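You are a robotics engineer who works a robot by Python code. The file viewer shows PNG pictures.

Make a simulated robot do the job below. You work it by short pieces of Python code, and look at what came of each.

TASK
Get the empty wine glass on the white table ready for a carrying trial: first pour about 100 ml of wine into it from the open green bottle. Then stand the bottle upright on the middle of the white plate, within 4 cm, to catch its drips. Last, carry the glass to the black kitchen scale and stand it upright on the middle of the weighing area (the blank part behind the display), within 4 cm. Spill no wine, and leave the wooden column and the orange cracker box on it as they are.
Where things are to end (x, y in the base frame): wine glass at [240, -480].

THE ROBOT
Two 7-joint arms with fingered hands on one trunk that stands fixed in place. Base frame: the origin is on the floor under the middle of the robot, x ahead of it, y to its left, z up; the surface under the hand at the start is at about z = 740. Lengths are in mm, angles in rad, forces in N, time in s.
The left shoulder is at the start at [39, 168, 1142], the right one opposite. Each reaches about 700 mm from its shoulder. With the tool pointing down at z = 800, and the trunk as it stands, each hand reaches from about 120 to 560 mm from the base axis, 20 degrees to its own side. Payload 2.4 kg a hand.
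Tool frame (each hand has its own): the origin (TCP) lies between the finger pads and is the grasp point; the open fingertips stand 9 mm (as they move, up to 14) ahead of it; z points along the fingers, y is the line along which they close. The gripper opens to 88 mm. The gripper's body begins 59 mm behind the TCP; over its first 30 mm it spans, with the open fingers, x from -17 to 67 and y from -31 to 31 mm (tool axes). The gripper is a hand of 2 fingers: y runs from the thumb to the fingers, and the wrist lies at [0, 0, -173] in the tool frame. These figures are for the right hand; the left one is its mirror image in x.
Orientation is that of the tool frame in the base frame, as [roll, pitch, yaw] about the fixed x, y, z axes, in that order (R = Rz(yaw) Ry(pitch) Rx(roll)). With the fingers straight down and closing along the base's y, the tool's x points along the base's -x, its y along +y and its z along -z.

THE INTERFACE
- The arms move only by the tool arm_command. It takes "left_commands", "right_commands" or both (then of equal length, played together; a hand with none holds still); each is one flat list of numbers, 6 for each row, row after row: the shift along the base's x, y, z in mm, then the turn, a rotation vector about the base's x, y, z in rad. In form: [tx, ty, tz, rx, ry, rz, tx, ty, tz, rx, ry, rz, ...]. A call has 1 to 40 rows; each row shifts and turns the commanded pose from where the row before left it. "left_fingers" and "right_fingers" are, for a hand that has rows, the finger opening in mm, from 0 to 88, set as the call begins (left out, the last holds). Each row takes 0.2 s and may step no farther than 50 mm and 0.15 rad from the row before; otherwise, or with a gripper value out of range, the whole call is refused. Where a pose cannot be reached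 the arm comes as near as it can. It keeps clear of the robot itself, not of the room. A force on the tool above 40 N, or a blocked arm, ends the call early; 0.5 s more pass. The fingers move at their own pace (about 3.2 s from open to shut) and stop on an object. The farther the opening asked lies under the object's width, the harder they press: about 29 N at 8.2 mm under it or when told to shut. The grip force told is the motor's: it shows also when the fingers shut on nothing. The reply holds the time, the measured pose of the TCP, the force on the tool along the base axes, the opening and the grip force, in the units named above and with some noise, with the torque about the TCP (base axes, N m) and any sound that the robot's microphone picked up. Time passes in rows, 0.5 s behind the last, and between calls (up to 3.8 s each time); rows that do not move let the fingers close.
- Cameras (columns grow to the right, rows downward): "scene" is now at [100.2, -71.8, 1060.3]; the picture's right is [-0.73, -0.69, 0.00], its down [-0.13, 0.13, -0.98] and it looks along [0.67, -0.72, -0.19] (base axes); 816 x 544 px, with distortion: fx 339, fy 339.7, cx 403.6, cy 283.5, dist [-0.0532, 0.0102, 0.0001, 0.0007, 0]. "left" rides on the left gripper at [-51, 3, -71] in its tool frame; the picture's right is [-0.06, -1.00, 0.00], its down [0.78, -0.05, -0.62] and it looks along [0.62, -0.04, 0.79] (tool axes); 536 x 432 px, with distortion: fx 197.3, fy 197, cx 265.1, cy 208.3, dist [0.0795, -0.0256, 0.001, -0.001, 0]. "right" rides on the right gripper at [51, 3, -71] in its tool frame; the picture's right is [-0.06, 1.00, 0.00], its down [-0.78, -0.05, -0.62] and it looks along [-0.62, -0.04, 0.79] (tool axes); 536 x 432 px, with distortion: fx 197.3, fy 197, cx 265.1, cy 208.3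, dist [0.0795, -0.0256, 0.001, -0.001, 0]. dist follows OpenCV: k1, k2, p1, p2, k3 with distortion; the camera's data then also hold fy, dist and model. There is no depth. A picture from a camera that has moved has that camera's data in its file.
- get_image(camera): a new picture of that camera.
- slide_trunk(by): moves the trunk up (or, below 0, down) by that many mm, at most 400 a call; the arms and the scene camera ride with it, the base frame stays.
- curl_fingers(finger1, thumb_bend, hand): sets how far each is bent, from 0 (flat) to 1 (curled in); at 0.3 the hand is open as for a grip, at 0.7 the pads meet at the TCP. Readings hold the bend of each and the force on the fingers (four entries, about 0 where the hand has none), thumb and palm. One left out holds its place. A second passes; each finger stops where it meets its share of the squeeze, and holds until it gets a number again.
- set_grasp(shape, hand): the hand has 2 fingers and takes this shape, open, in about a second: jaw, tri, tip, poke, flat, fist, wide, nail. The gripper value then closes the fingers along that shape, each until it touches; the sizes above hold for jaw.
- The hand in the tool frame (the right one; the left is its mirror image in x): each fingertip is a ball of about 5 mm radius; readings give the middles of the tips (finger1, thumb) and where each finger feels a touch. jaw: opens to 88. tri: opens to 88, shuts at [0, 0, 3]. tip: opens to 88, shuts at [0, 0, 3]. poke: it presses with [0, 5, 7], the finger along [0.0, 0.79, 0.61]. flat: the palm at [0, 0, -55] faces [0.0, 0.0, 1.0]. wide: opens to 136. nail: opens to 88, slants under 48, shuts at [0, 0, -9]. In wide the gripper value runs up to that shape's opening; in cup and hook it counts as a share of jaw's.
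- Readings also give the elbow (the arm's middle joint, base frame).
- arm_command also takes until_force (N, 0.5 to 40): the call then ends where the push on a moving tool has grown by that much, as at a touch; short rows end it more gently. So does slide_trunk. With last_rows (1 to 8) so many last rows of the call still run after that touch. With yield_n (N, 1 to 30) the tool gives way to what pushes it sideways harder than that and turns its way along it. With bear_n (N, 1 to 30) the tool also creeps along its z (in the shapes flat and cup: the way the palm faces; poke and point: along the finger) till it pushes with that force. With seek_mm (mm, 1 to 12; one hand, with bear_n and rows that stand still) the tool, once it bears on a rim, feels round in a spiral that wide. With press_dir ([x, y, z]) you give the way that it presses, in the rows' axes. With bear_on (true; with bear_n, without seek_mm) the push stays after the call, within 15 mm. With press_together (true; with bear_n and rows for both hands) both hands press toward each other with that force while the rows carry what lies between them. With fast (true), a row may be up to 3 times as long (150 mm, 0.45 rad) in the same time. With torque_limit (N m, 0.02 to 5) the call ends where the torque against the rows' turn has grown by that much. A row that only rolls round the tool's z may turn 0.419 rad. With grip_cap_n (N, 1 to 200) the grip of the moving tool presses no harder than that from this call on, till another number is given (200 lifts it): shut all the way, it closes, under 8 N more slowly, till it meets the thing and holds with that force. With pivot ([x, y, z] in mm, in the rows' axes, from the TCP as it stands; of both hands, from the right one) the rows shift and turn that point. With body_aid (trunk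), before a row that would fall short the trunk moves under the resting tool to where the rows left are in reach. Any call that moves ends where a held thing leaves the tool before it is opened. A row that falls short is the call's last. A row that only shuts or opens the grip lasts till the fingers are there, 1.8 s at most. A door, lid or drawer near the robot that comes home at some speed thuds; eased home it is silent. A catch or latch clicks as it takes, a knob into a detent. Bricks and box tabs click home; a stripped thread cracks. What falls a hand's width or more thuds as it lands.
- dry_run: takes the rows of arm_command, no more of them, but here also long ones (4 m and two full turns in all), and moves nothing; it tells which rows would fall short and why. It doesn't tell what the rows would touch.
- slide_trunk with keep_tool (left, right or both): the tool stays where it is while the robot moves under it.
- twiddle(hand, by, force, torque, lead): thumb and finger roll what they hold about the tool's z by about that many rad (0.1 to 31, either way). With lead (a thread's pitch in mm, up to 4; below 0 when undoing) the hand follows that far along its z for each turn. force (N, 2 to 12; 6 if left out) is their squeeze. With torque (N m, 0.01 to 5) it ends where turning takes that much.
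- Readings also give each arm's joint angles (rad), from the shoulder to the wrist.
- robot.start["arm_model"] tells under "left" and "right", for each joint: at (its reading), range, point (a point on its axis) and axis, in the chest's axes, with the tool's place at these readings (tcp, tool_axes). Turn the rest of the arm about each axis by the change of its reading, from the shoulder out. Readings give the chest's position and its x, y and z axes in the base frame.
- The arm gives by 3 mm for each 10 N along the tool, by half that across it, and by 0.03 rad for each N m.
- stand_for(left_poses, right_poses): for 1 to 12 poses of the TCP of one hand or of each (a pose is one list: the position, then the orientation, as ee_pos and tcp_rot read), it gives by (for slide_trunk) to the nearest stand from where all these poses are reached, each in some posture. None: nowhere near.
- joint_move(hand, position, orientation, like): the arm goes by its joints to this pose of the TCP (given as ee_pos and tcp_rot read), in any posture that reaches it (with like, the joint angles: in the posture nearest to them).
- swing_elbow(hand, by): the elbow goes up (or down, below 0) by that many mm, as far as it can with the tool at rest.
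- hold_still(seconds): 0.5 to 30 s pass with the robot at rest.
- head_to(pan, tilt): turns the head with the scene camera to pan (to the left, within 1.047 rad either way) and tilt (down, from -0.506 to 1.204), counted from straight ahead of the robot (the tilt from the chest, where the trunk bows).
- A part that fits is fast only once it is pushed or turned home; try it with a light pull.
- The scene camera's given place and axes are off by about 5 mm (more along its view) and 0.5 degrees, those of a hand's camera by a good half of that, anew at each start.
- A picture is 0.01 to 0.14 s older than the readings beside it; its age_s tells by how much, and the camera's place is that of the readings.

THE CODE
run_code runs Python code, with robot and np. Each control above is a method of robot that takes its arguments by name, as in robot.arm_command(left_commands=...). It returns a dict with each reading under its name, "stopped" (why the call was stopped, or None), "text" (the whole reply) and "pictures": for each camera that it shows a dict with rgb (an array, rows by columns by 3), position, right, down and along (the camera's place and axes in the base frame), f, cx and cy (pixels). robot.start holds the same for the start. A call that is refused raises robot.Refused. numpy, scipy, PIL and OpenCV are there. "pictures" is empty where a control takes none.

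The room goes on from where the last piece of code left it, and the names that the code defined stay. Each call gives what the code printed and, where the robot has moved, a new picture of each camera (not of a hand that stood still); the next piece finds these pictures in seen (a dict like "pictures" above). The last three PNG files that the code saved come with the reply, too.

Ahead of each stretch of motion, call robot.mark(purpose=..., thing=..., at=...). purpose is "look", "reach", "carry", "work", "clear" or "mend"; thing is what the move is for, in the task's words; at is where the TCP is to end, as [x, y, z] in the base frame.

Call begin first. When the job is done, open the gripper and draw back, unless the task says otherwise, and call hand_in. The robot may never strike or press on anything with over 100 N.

Request:
begin()

```text
The code runs in /workdir/runs/start0.
clock: 0.0
left_ee_pos: [301.3, -38.2, 1207.0]
left_tcp_rot: [3.139, -0.003, -3.141]
left_ft_force: [0.5, -0.8, 0.1]
left_moment: [0.02, 0.03, -0.01]
left_gripper_width: 87.9
left_grip_force: 0.0
left_shape: jaw
left_bend: [0.3, 0.3]
left_finger forces: [0.0, 0.0, 0.1, 0.0, 0.0, 0.1]
left_fingertips: [[-0.6, 49.4, 3.0], [-0.2, -49.7, 3.1]]
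left_joint angles: [2.072, 0.157, -1.157, 1.573, -1.105, 2.009, 0.04]
left_elbow: [280.9, 186.0, 1264.3]
right_ee_pos: [345.8, -381.2, 1270.2]
right_tcp_rot: [3.141, -0.002, -3.141]
right_ft_force: [-0.6, 0.2, 0.1]
right_moment: [0.02, 0.03, 0.01]
right_gripper_width: 88.2
right_grip_force: 0.1
right_shape: jaw
right_bend: [0.3, 0.3]
right_finger forces: [0.0, 0.0, 0.0, 0.1, 0.1, 0.0]
right_fingertips: [[-0.1, 49.1, 4.2], [-0.5, -48.9, 2.8]]
right_joint angles: [2.897, 0.803, -2.555, 1.051, -0.965, 2.012, 1.543]
right_elbow: [122.5, -351.1, 1324.1]
trunk travel left (down, up): [-372.0, 478.0]
chest position: [22.3, -2.3, 1143.1]
chest axes: [[0.9969, 0.0003, -0.0789], [-0.0002, 1.0, 0.0015], [0.0789, -0.0014, 0.9969]]
head pan, tilt: [-0.815, 0.185]
at 0 s; pictures: scene, right, left
```

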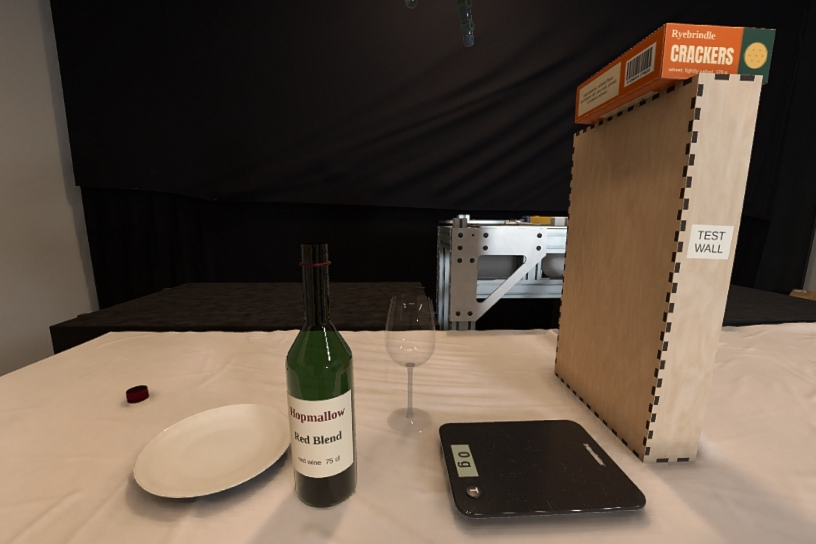

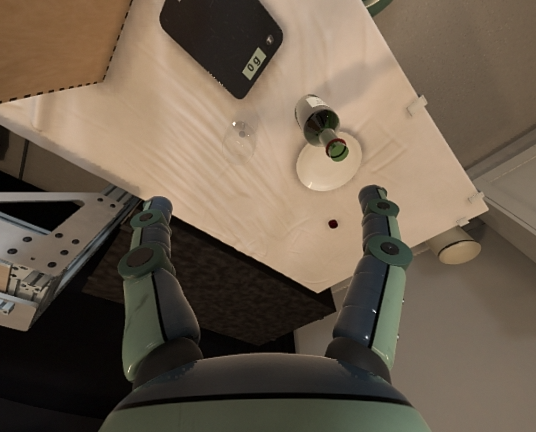

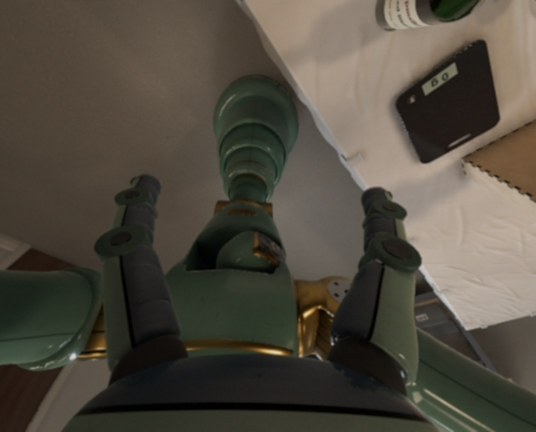

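```python
import json, cv2
from PIL import Image
s=robot.start
print(s.keys())
for k,p in s['pictures'].items():
    print(k,{a:(b if a!='rgb' else b.shape) for a,b in p.items()})
print(json.dumps(s['arm_model'],default=lambda x: np.array(x).tolist()))
def save(p,name,scale=2,crop=None):
    im=Image.fromarray(np.array(p['rgb']).astype(np.uint8))
    if crop: im=im.crop(crop)
    im=im.resize((int(im.width*scale),int(im.height*scale)),Image.LANCZOS); im.save(name)
P0=s['pictures']
save(P0['scene'],'a.png',2)
save(P0['right'],'b.png',3)
print([m for m in dir(robot) if not m.startswith('_')])
```

```text
dict_keys(['stopped', 'text', 'clock', 'left_ee_pos', 'left_tcp_rot', 'left_ft_force', 'left_moment', 'left_gripper_width', 'left_grip_force', 'left_shape', 'left_bend', 'left_finger forces', 'left_fingertips', 'left_joint angles', 'left_elbow', 'right_ee_pos', 'right_tcp_rot', 'right_ft_force', 'right_moment', 'right_gripper_width', 'right_grip_force', 'right_shape', 'right_bend', 'right_finger forces', 'right_fingertips', 'right_joint angles', 'right_elbow', 'trunk travel left (down, up)', 'chest position', 'chest axes', 'head pan, tilt', 'pictures', 'arm_model'])
scene {'position': array([ 100.2,  -71.8, 1060.3]), 'right': array([-0.728 , -0.6855,  0.0013]), 'down': array([-0.1288,  0.1349, -0.9825]), 'along': array([ 0.6733, -0.7154, -0.1865]), 'f': 339.0, 'cx': 403.6, 'cy': 283.5, 'fy': 339.7, 'dist': array([-0.0532,  0.0102,  0.0001,  0.0007,  0.    ]), 'model': 'radial', 'age_s': 0.016, 'rgb': (544, 816, 3)}
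right {'position': array([ 294.7, -379.9, 1341.1]), 'right': array([6.130e-02, 9.981e-01, 8.000e-04]), 'down': array([ 0.7854, -0.0488,  0.6171]), 'along': array([ 0.6159, -0.0372, -0.7869]), 'f': 197.3, 'cx': 265.1, 'cy': 208.3, 'fy': 197.0, 'dist': array([ 0.0795, -0.0256,  0.001 , -0.001 ,  0.    ]), 'model': 'radial', 'age_s': 0.039, 'rgb': (432, 536, 3)}
left {'position': array([ 351.2,  -33.7, 1278.3]), 'right': array([ 0.0622, -0.998 , -0.0012]), 'down': array([-0.7846, -0.0497,  0.618 ]), 'along': array([-0.6169, -0.0374, -0.7862]), 'f': 197.3, 'cx': 265.1, 'cy': 208.3, 'fy': 197.0, 'dist': array([ 0.0795, -0.0256,  0.001 , -0.001 ,  0.    ]), 'model': 'radial', 'age_s': 0.026, 'rgb': (432, 536, 3)}
{"left": {"at": [2.0724, 0.15778, -1.1575, 1.57254, -1.10479, 2.00887, 0.03979], "range": [[-1.15192, 2.96706], [-0.40143, 2.56563], [-2.56563, 2.56563], [0.03491, 2.51327], [-2.86234, 2.86234], [-2.00713, 2.00713], [-3.00197, 3.00197]], "point": [[16.4, 105.4, 0.0], [16.4, 169.5, -0.1], [86.5, 182.3, 38.7], [248.2, 187.3, 140.6], [266.4, 119.4, 187.4], [254.5, -34.1, 259.0], [259.0, -34.2, 204.2]], "axis": [[-0.0001, -1.0, 0.0015], [-0.4837, 0.0013, 0.8753], [-0.8644, -0.1577, -0.4774], [0.4981, -0.3978, -0.7705], [0.0699, 0.9041, -0.4216], [0.9959, -0.0392, 0.081], [-0.081, 0.0018, 0.9967]], "slides": [false, false, false, false, false, false, false], "tcp": [268.5, -34.4, 86.5], "tool_axes": [[-0.9967, -0.0006, -0.081], [-0.0005, 1.0, -0.0018], [0.081, -0.0018, -0.9967]]}, "right": {"at": [2.89777, 0.80215, -2.55481, 1.04999, -0.96534, 2.01219, 1.54357], "range": [[-1.15192, 2.96706], [-0.40143, 2.56563], [-2.56563, 2.56563], [0.03491, 2.51327], [-2.86234, 2.86234], [-2.00713, 2.00713], [-3.00197, 3.00197]], "point": [[16.3, -102.1, 0.3], [16.3, -166.1, 0.4], [29.8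, -224.4, 55.3], [85.9, -349.7, 188.4], [146.7, -373.9, 241.8], [293.7, -377.9, 326.6], [298.2, -378.0, 271.7]], "axis": [[-0.0001, -1.0, 0.0015], [0.9712, -0.0005, -0.2383], [0.1655, -0.7179, 0.6762], [-0.395, 0.58, 0.7125], [0.8662, -0.0232, 0.4991], [0.0269, 0.9996, -0.0001], [0.0811, -0.0022, -0.9967]], "slides": [false, false, false, false, false, false, false], "tcp": [307.8, -378.3, 154.0], "tool_axes": [[-0.9967, -0.0004, -0.0811], [-0.0002, 1.0, -0.0023], [0.0811, -0.0022, -0.9967]]}}
['Refused', 'start']
at 0 s; pictures: a.png, b.png
```

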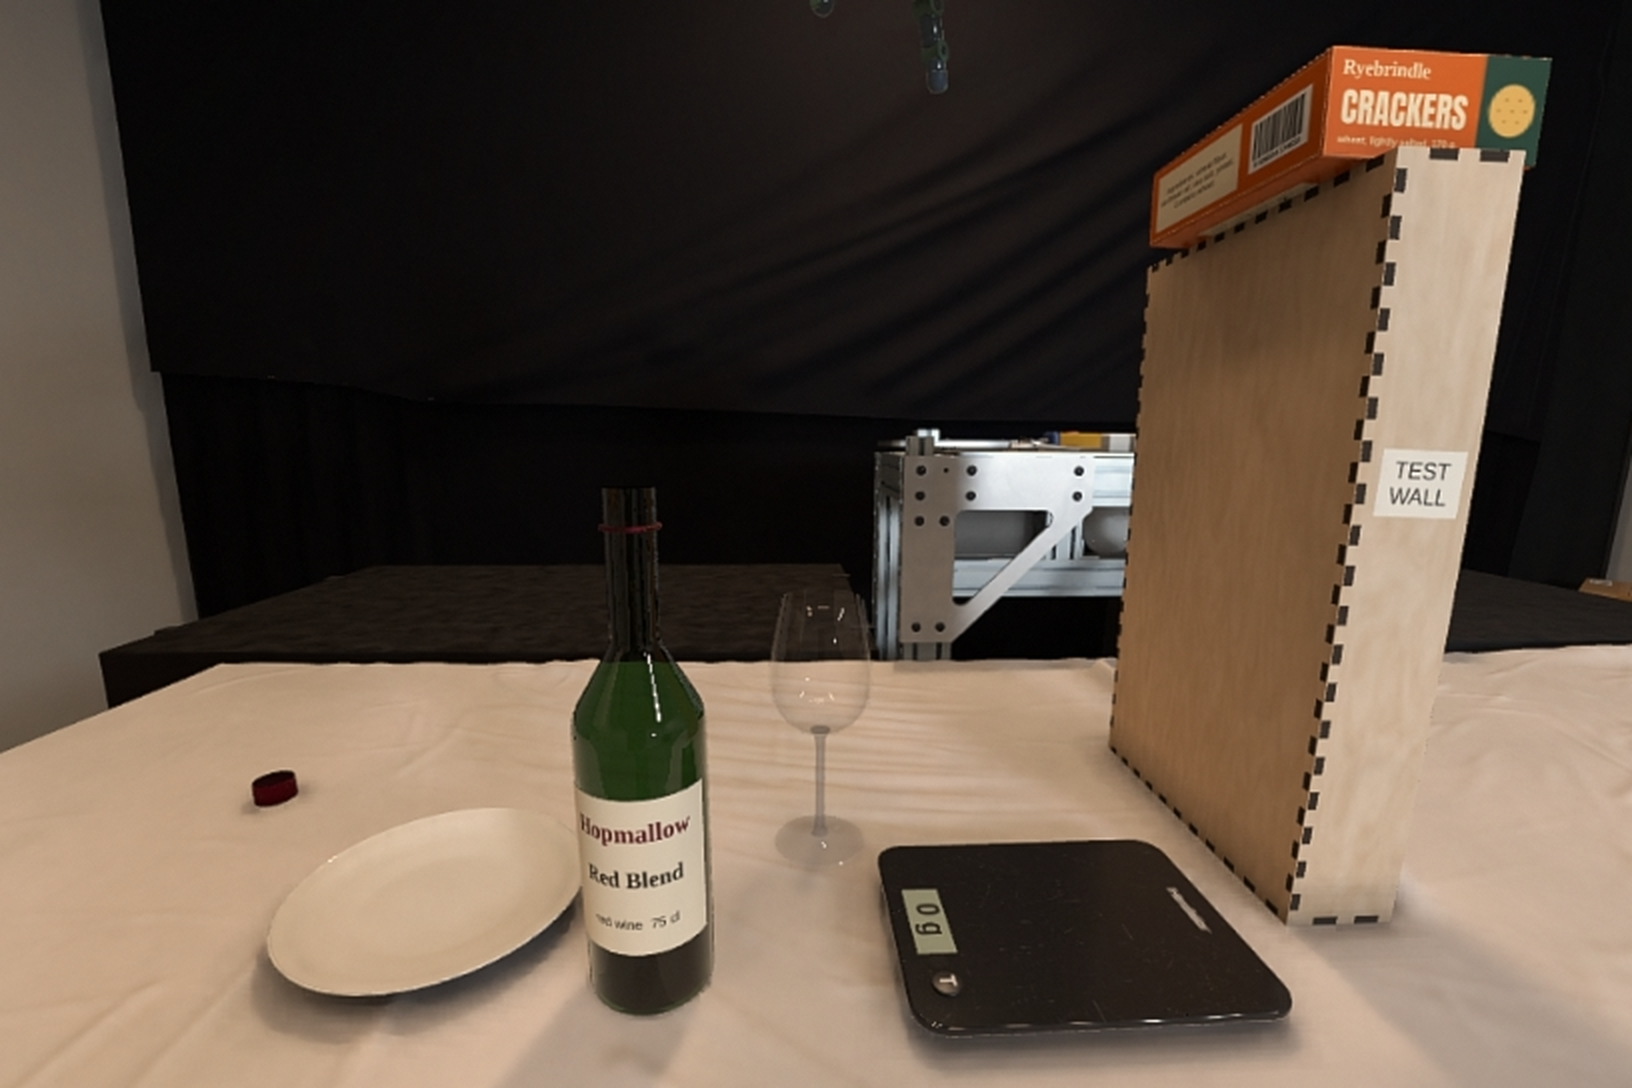

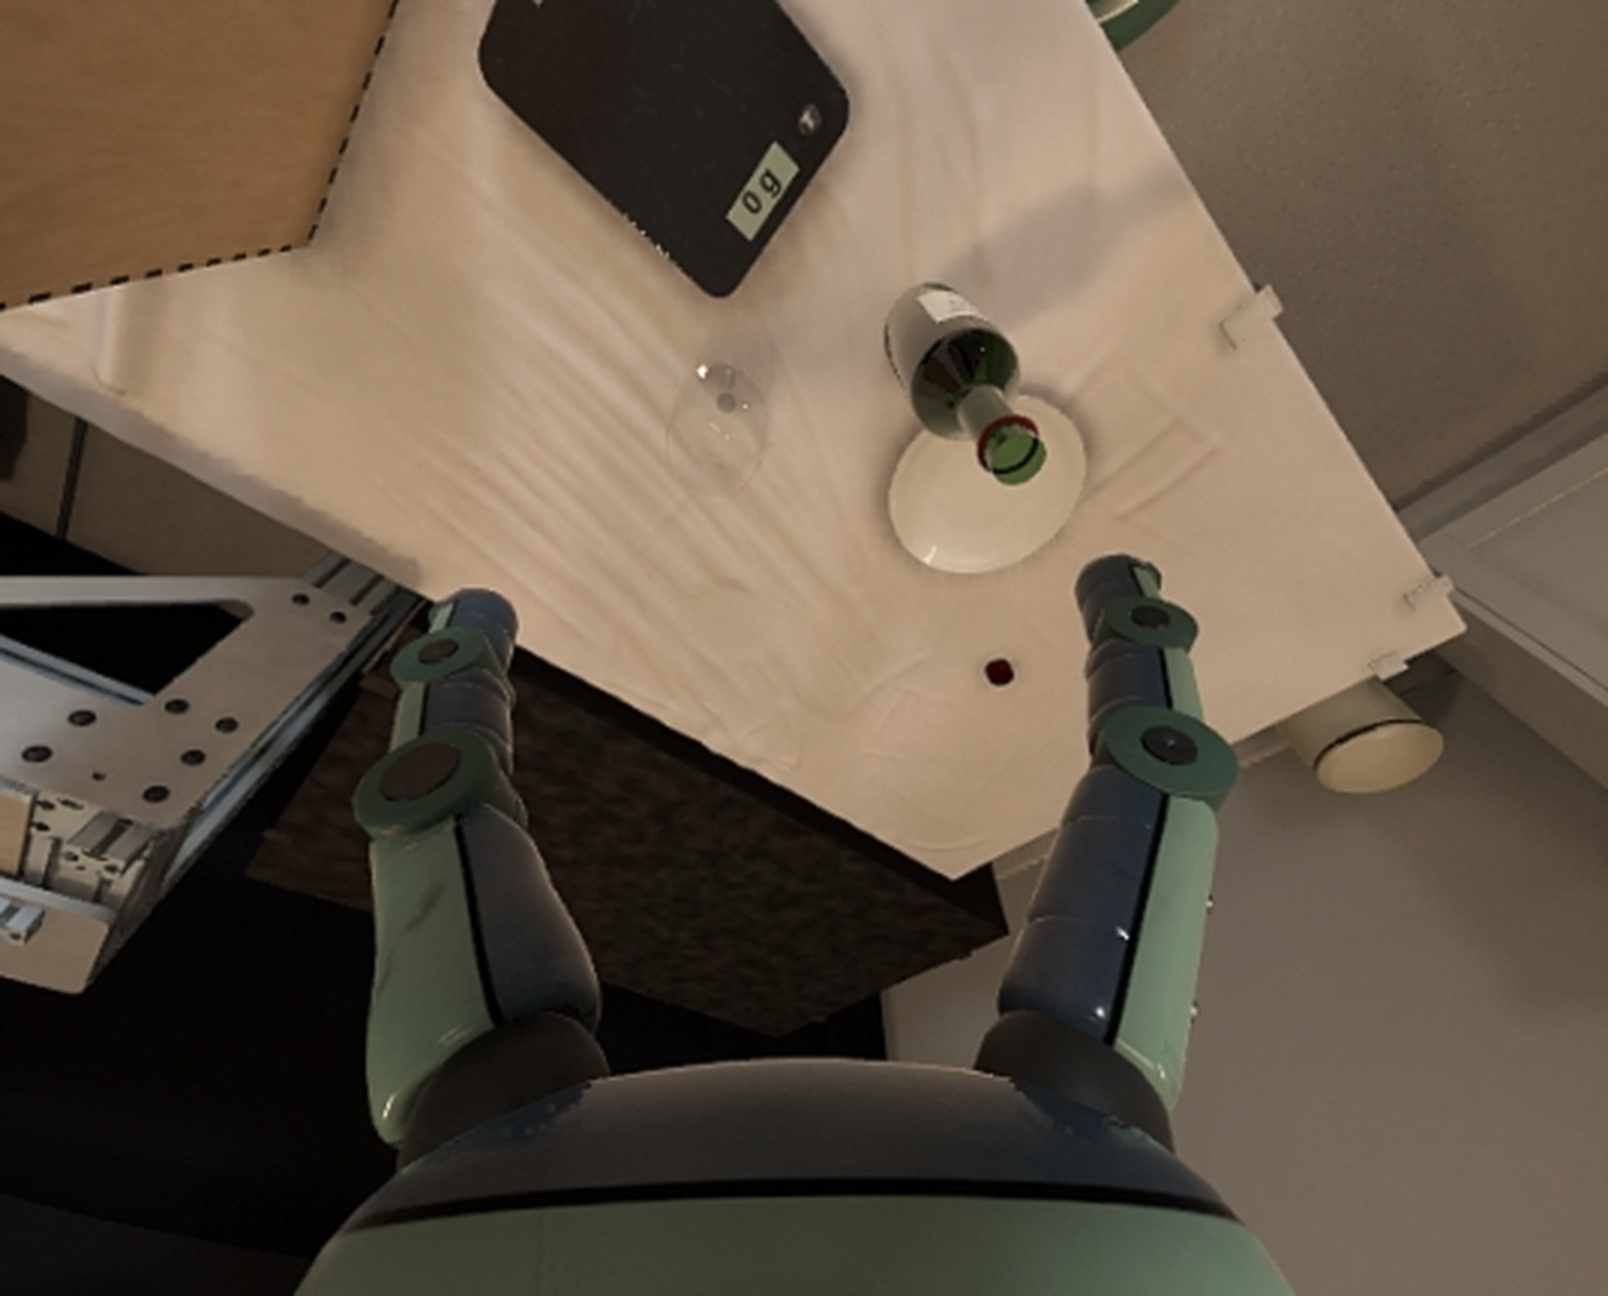

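```python
def Kd(p): return np.array([[p['f'],0,p['cx']],[0,p.get('fy',p['f']),p['cy']],[0,0,1.]]), np.array(p['dist'],float)
def Rc(p):
    M=np.array([p['right'],p['down'],p['along']],float).T
    u,_,vt=np.linalg.svd(M); return u@vt
def ray(p,u,v):
    K,d=Kd(p); x=cv2.undistortPointsIter(np.array([[[u,v]]],float),K,d,None,None,(3,100,1e-9))[0,0]
    r=Rc(p)@np.array([x[0],x[1],1]); return np.array(p['position'],float), r/np.linalg.norm(r)
def onz(p,u,v,z):
    o,r=ray(p,u,v); return o+r*(z-o[2])/r[2]
def proj(p,X):
    X=np.atleast_2d(np.array(X,float)); Xc=(X-p['position'])@Rc(p); K,d=Kd(p)
    return cv2.projectPoints(Xc,np.zeros(3),np.zeros(3),K,d)[0][:,0]
def tri(*obs):
    A=np.zeros((3,3));b=np.zeros(3);rs=[]
    for p,u,v in obs:
        o,r=ray(p,u,v);M=np.eye(3)-np.outer(r,r);A+=M;b+=M@o;rs.append((o,M))
    X=np.linalg.solve(A,b);return X.round(1),[round(float(np.linalg.norm(M@(X-o))),1) for o,M in rs]
def crop(p,name,box,scale,gamma=1,grid=20,curves=[]):
    a=np.array(p['rgb']).astype(float); a=(255*(a/255)**gamma).astype(np.uint8)
    x0,y0,x1,y1=box
    im=cv2.resize(a[y0:y1,x0:x1],None,fx=scale,fy=scale,interpolation=cv2.INTER_CUBIC)
    im=np.ascontiguousarray(im)
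    if grid:
        for x in range((x0//grid+1)*grid,x1,grid):
            X=int((x-x0+.5)*scale);cv2.line(im,(X,0),(X,10),(0,255,255),1);cv2.putText(im,str(x),(X-14,24),0,.45,(0,255,255),1)
            for y in range((y0//grid+1)*grid,y1,grid):
                cv2.circle(im,(X,int((y-y0+.5)*scale)),1,(0,255,255),-1)
        for y in range((y0//grid+1)*grid,y1,grid):
            Y=int((y-y0+.5)*scale);cv2.line(im,(0,Y),(10,Y),(0,255,255),1);cv2.putText(im,str(y),(12,Y+4),0,.45,(0,255,255),1)
    for c in curves:
        uv=proj(p,c)
        for u,v in uv:
            if abs(u)<5000 and abs(v)<5000: cv2.circle(im,(int((u-x0+.5)*scale),int((v-y0+.5)*scale)),1,(255,0,255),-1)
    Image.fromarray(im).save(name)
def circ(c,r,n=60): 
    t=np.linspace(0,2*np.pi,n,endpoint=False);return np.array(c)+np.c_[r*np.cos(t),r*np.sin(t),0*t]
S0,R0,L0=P0['scene'],P0['right'],P0['left']
crop(S0,'a.png',(260,230,460,520),4.5,gamma=.6)
crop(R0,'b.png',(200,80,380,210),7)
crop(L0,'c.png',(330,0,536,200),5)
```

```text
at 0 s; pictures: a.png, b.png, c.png
```

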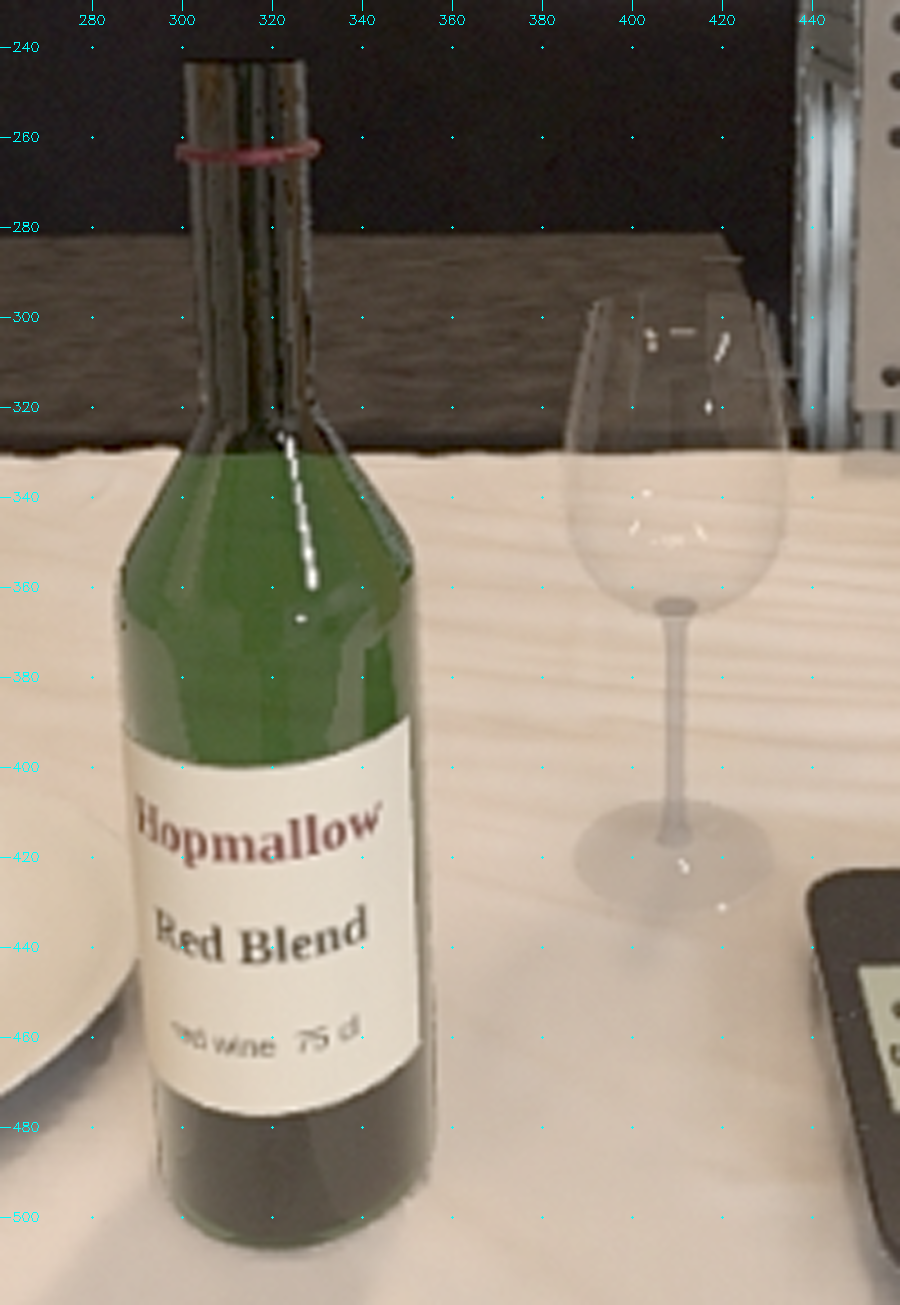

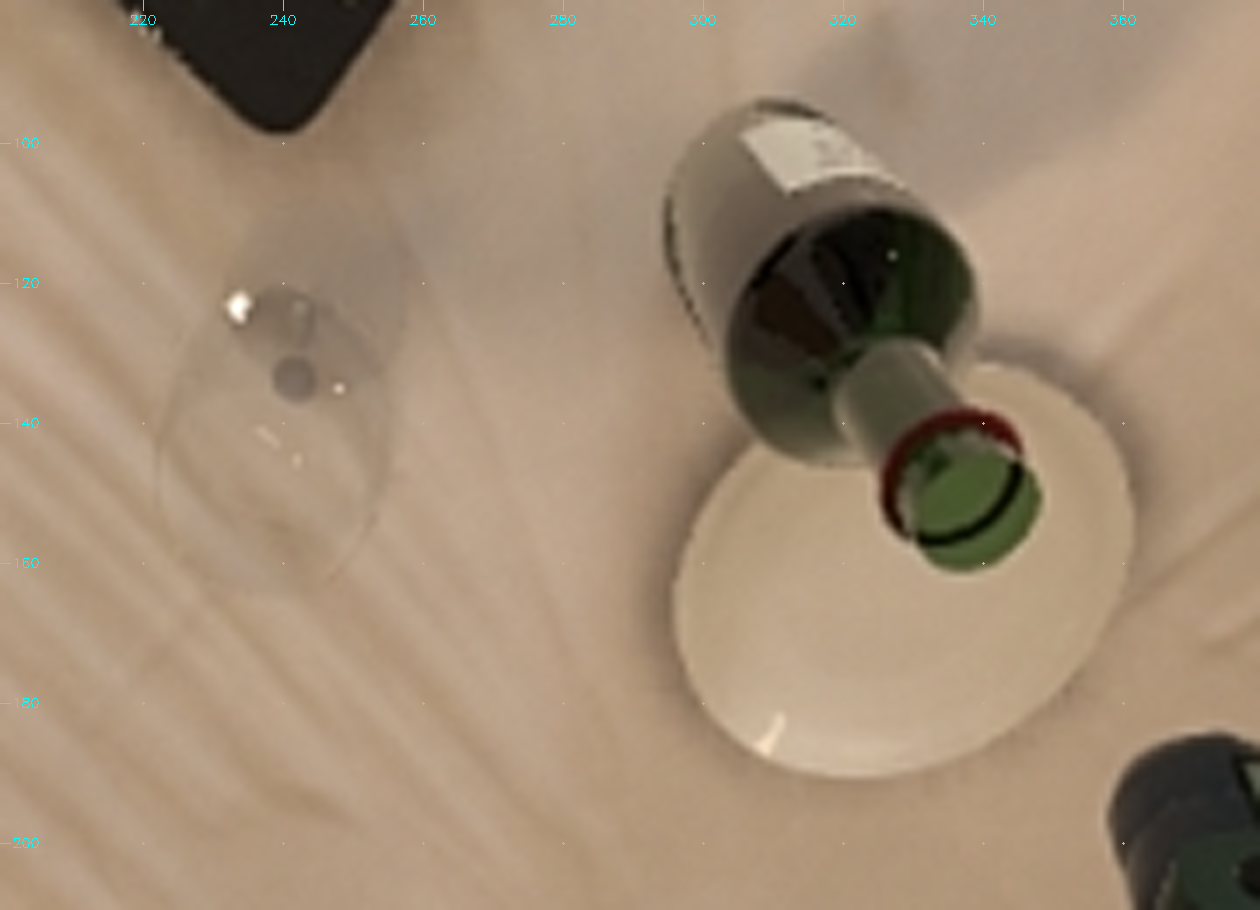

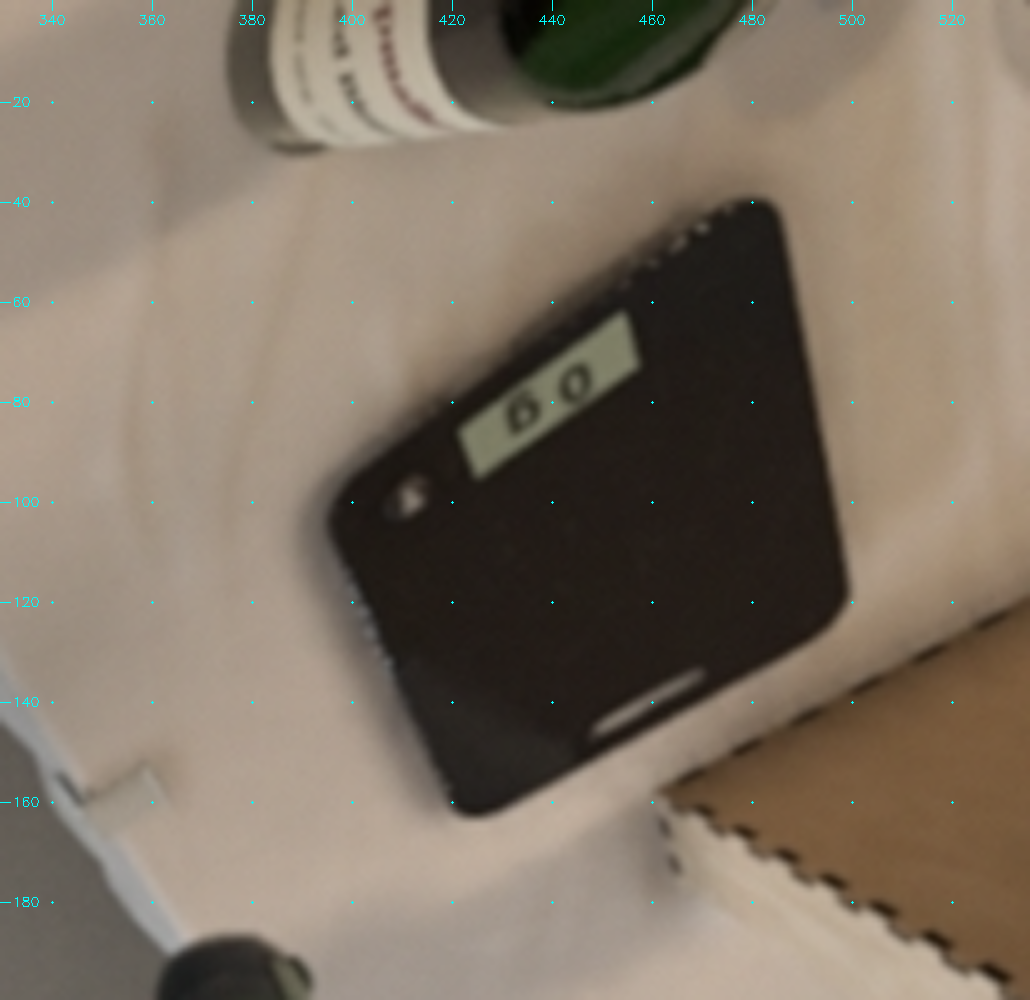

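```python
print('bottle mouth',tri((S0,313.8,243),(R0,339,152)))
print('ring',tri((S0,314.7,262.5),(R0,335.6,147.6)))
print('glass stemtop',tri((S0,409.5,364.3),(R0,241.5,133.6)))
print('glass stem base',tri((S0,409.2,416),(R0,243.5,123)))
print('cap',tri((S0,137.2,393.5),(R0,332.8,223.7)))
print('button',tri((S0,473,491.5),(R0,269.3,40),(L0,411,99)))
print('disp', tri((S0,450.5,445),(R0,250,80),(L0,454.7,61.7)), tri((S0,468,444),(R0,241.5,71.7),(L0,457.7,73)), tri((S0,478.5,476),(R0,258.3,47),(L0,425,95.5)), tri((S0,458.5,477),(R0,266,55.7),(L0,421,86)))
print('col far bottom',tri((S0,555,374.5),(R0,103,82)))
print('col near bottom',tri((S0,643,462),(L0,460.5,158)))
for z in (735,740,745):
    print(z,'foot',[onz(S0,*a,z).round() for a in [(387,420),(431.5,420),(409,407.3),(409,433)]])
    print(' bottle',[onz(S0,*a,z).round() for a in [(322,507)]])
    print(' col',[onz(S0,*a,z).round() for a in [(555,374.5),(643,462),(696,460.5)]])
```

```text
bottle mouth (array([ 425.8, -272.1, 1035.9]), [2.1, 2.1])
ring (array([ 426.4, -271.9, 1014.7]), [2.7, 2.7])
glass stemtop (array([ 449. , -450.9,  830. ]), [4.0, 4.0])
glass stem base (array([ 450.1, -453.2,  734.9]), [3.1, 3.1])
cap (array([ 860.1, -139. ,  740.4]), [2.0, 2.0])
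button (array([ 277.3, -372.4,  748.7]), [5.3, 5.7, 2.0])
disp (array([ 347.3, -424.4,  749. ]), [5.8, 5.9, 3.0]) (array([ 329.5, -442.6,  749.6]), [5.4, 5.9, 2.9]) (array([ 286.1, -398.3,  749.5]), [5.9, 7.0, 2.7]) (array([ 303.3, -381.2,  748. ]), [5.0, 5.7, 1.9])
col far bottom (array([ 335.3, -799.4,  724.7]), [7.6, 7.6])
col near bottom (array([ 133.3, -608.2,  721.7]), [0.4, 0.4])
735 foot [array([ 466., -421.,  735.]), array([ 412., -471.,  735.]), array([ 466., -474.,  735.]), array([ 416., -420.,  735.])]
 bottle [array([ 394., -246.,  735.])]
 col [array([ 322., -783.,  735.]), array([ 132., -588.,  735.]), array([  76., -640.,  735.])]
740 foot [array([ 460., -415.,  740.]), array([ 407., -465.,  740.]), array([ 460., -468.,  740.]), array([ 411., -414.,  740.])]
 bottle [array([ 389., -243.,  740.])]
 col [array([ 319., -772.,  740.]), array([ 131., -580.,  740.]), array([  76., -632.,  740.])]
745 foot [array([ 455., -410.,  745.]), array([ 403., -459.,  745.]), array([ 454., -462.,  745.]), array([ 406., -409.,  745.])]
 bottle [array([ 385., -241.,  745.])]
 col [array([ 315., -761.,  745.]), array([ 131., -572.,  745.]), array([  77., -623.,  745.])]
at 0 s; pictures: none, as the robot has not moved
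```

```python
from scipy.spatial.transform import Rotation as Rot
def Rrpy(a): return Rot.from_euler('xyz',a).as_matrix()
def toolcam(p,pos,rpy):
    R=Rrpy(rpy);q=dict(p);q['position']=R.T@(np.array(p['position'])-np.array(pos))
    for k in('right','down','along'): q[k]=R.T@np.array(p[k])
    return q
RT=toolcam(R0,s['right_ee_pos'],s['right_tcp_rot'])
def onx(p,u,v,x):
    o,r=ray(p,u,v); return o+r*(x-o[0])/r[0]
for x in (0,6,9,12):
    print(x,[onx(RT,u/3,v/3,x).round(1) for u,v in [(420,772),(437,650),(480,600),(1168,744),(1150,615),(1110,565)]])
print('table edge',[onz(R0,u/3,v/3,730).round() for u,v in [(1090,0),(1265,300),(1465,630),(953,880),(420,590)]],[onz(L0,u,v,730).round() for u,v in [(240,5),(345,160),(420,260),(470,328)]])
print('plate',[onz(R0,u,v,750).round() for u,v in [(296,165),(361.5,153),(322,190.5),(340,131.3)]])
crop(R0,'a.png',(90,170,450,400),4,gamma=.6)
crop(S0,'b.png',(380,0,500,70),8,gamma=.5)
crop(L0,'c.png',(0,0,536,432),2.5,gamma=.7,grid=0)
```

```text
0 [array([  0. , -42.8, -28.3]), array([  0. , -51.2,  -7.2]), array([  0. , -50.2,   4.5]), array([  0. ,  37.1, -28.7]), array([ 0. , 45.2, -7.2]), array([ 0. , 45.1,  5.1])]
6 [array([  6. , -37.7, -33.3]), array([  6. , -45. , -14.7]), array([  6. , -44.2,  -4.4]), array([  6. ,  32.9, -33.6]), array([  6. ,  40. , -14.6]), array([ 6. , 40. , -3.7])]
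9 [array([  9. , -35.1, -35.8]), array([  9. , -41.9, -18.4]), array([  9. , -41.2,  -8.8]), array([  9. ,  30.8, -36.1]), array([  9. ,  37.5, -18.3]), array([ 9. , 37.4, -8.2])]
12 [array([ 12. , -32.5, -38.3]), array([ 12. , -38.9, -22.1]), array([ 12. , -38.1, -13.2]), array([ 12. ,  28.7, -38.6]), array([ 12. ,  34.9, -22.1]), array([ 12. ,  34.9, -12.6])]
table edge [array([ 233., -170.,  730.]), array([432.,  30., 730.]), array([832., 428., 730.]), array([1417., -143.,  730.]), array([ 690., -862.,  730.])] [array([409.,  18., 730.]), array([ 116., -282.,  730.]), array([-315., -732.,  730.]), array([ -920., -1356.,   730.])]
plate [array([ 586., -297.,  750.]), array([560., -99., 750.]), array([ 690., -202.,  750.]), array([ 490., -176.,  750.])]
at 0 s; pictures: a.png, b.png, c.png
```

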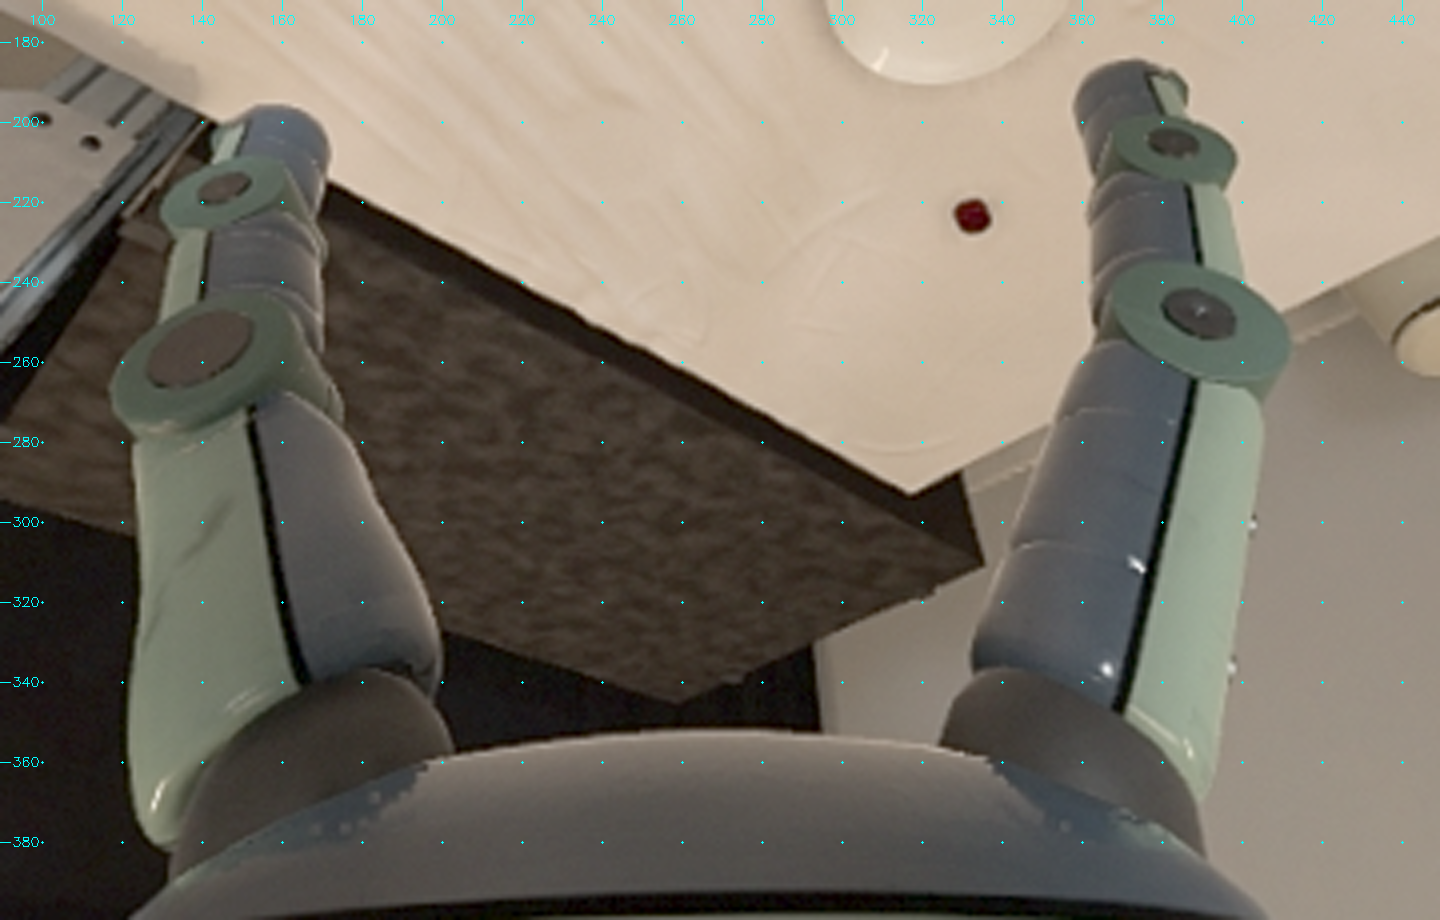

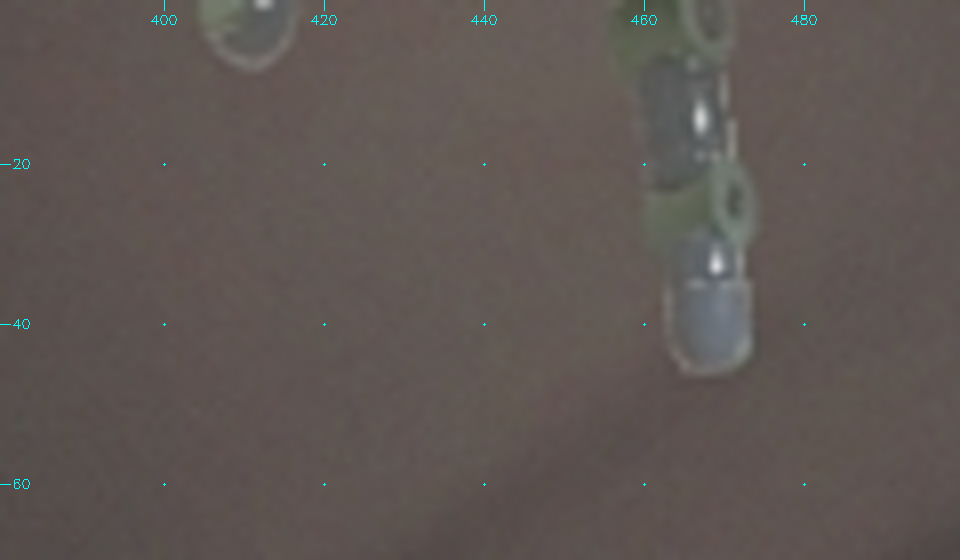

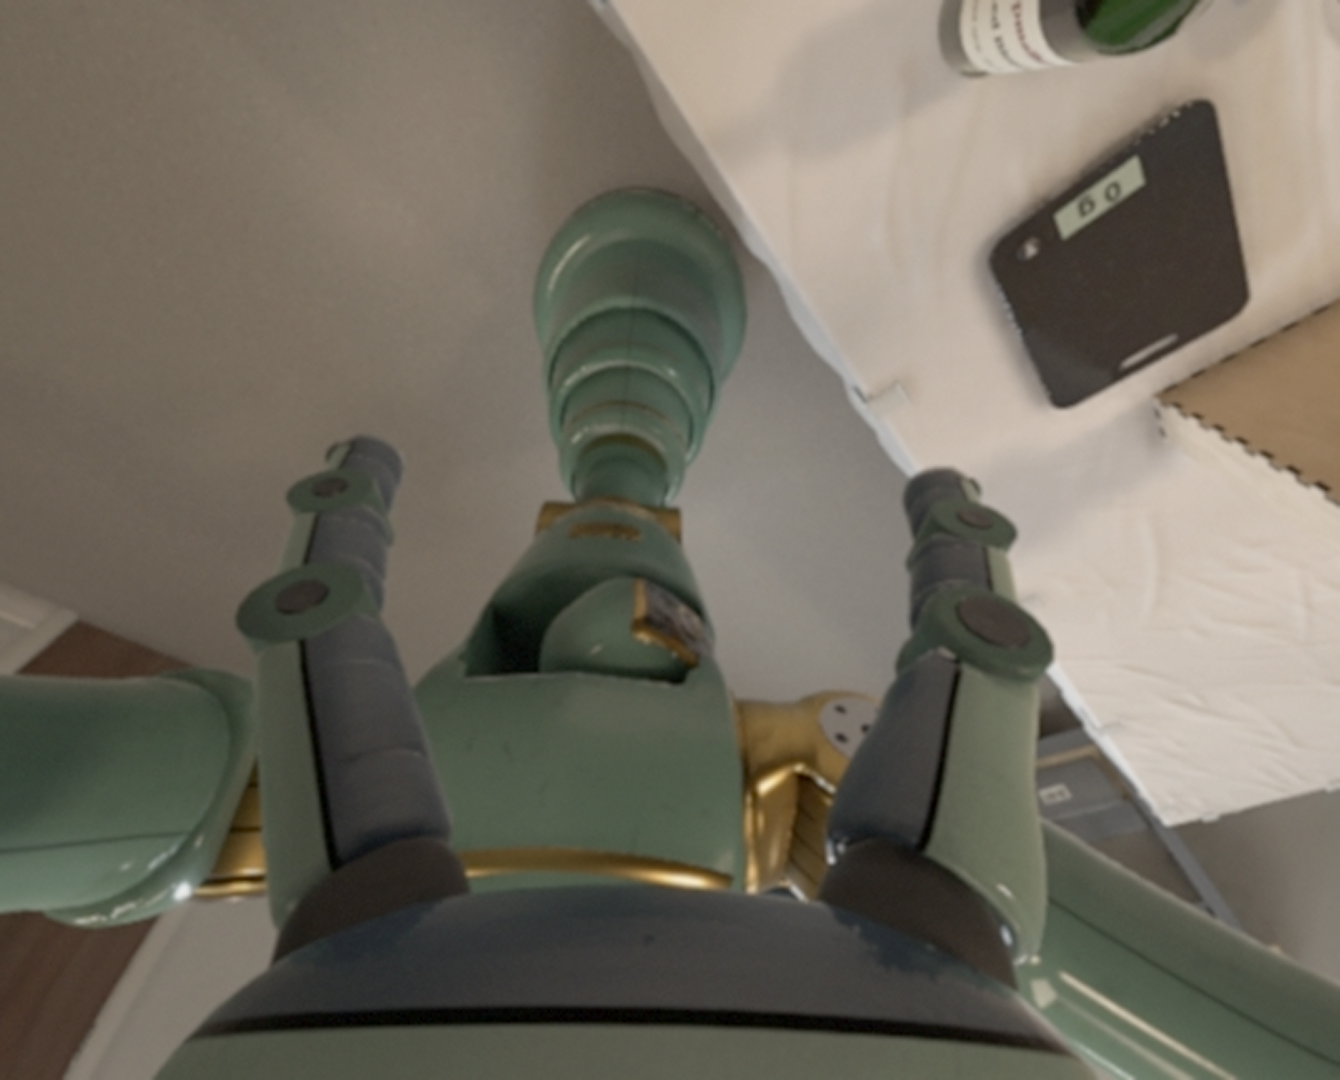

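```python
def pic(cam,n=1):
    ps=[]
    for i in range(n):
        r=robot.get_image(camera=cam); ps.append(r['pictures'][cam])
    q=dict(ps[-1])
    for k in('position','right','down','along'): q[k]=np.mean([p[k] for p in ps],0)
    q['rgb']=np.mean([np.array(p['rgb'],float) for p in ps],0)
    q['r']={k:v for k,v in r.items() if k!='pictures'}
    return q
S0=pic('scene',4);R0=pic('right',4);L0=pic('left',4)
print(S0['r']['text'])
print(S0['position'],R0['position'],L0['position'])
crop(S0,'a.png',(425,350,710,530),5,gamma=.7)
crop(R0,'b.png',(90,0,300,110),7,gamma=.7)
crop(S0,'c.png',(375,280,450,440),8,gamma=.7,grid=10)
```

```text
taken
[ 100.2  -71.8 1060.3] [ 294.7 -379.9 1341.1] [ 351.2  -33.7 1278.3]
at 0 s; pictures: a.png, b.png, c.png
```

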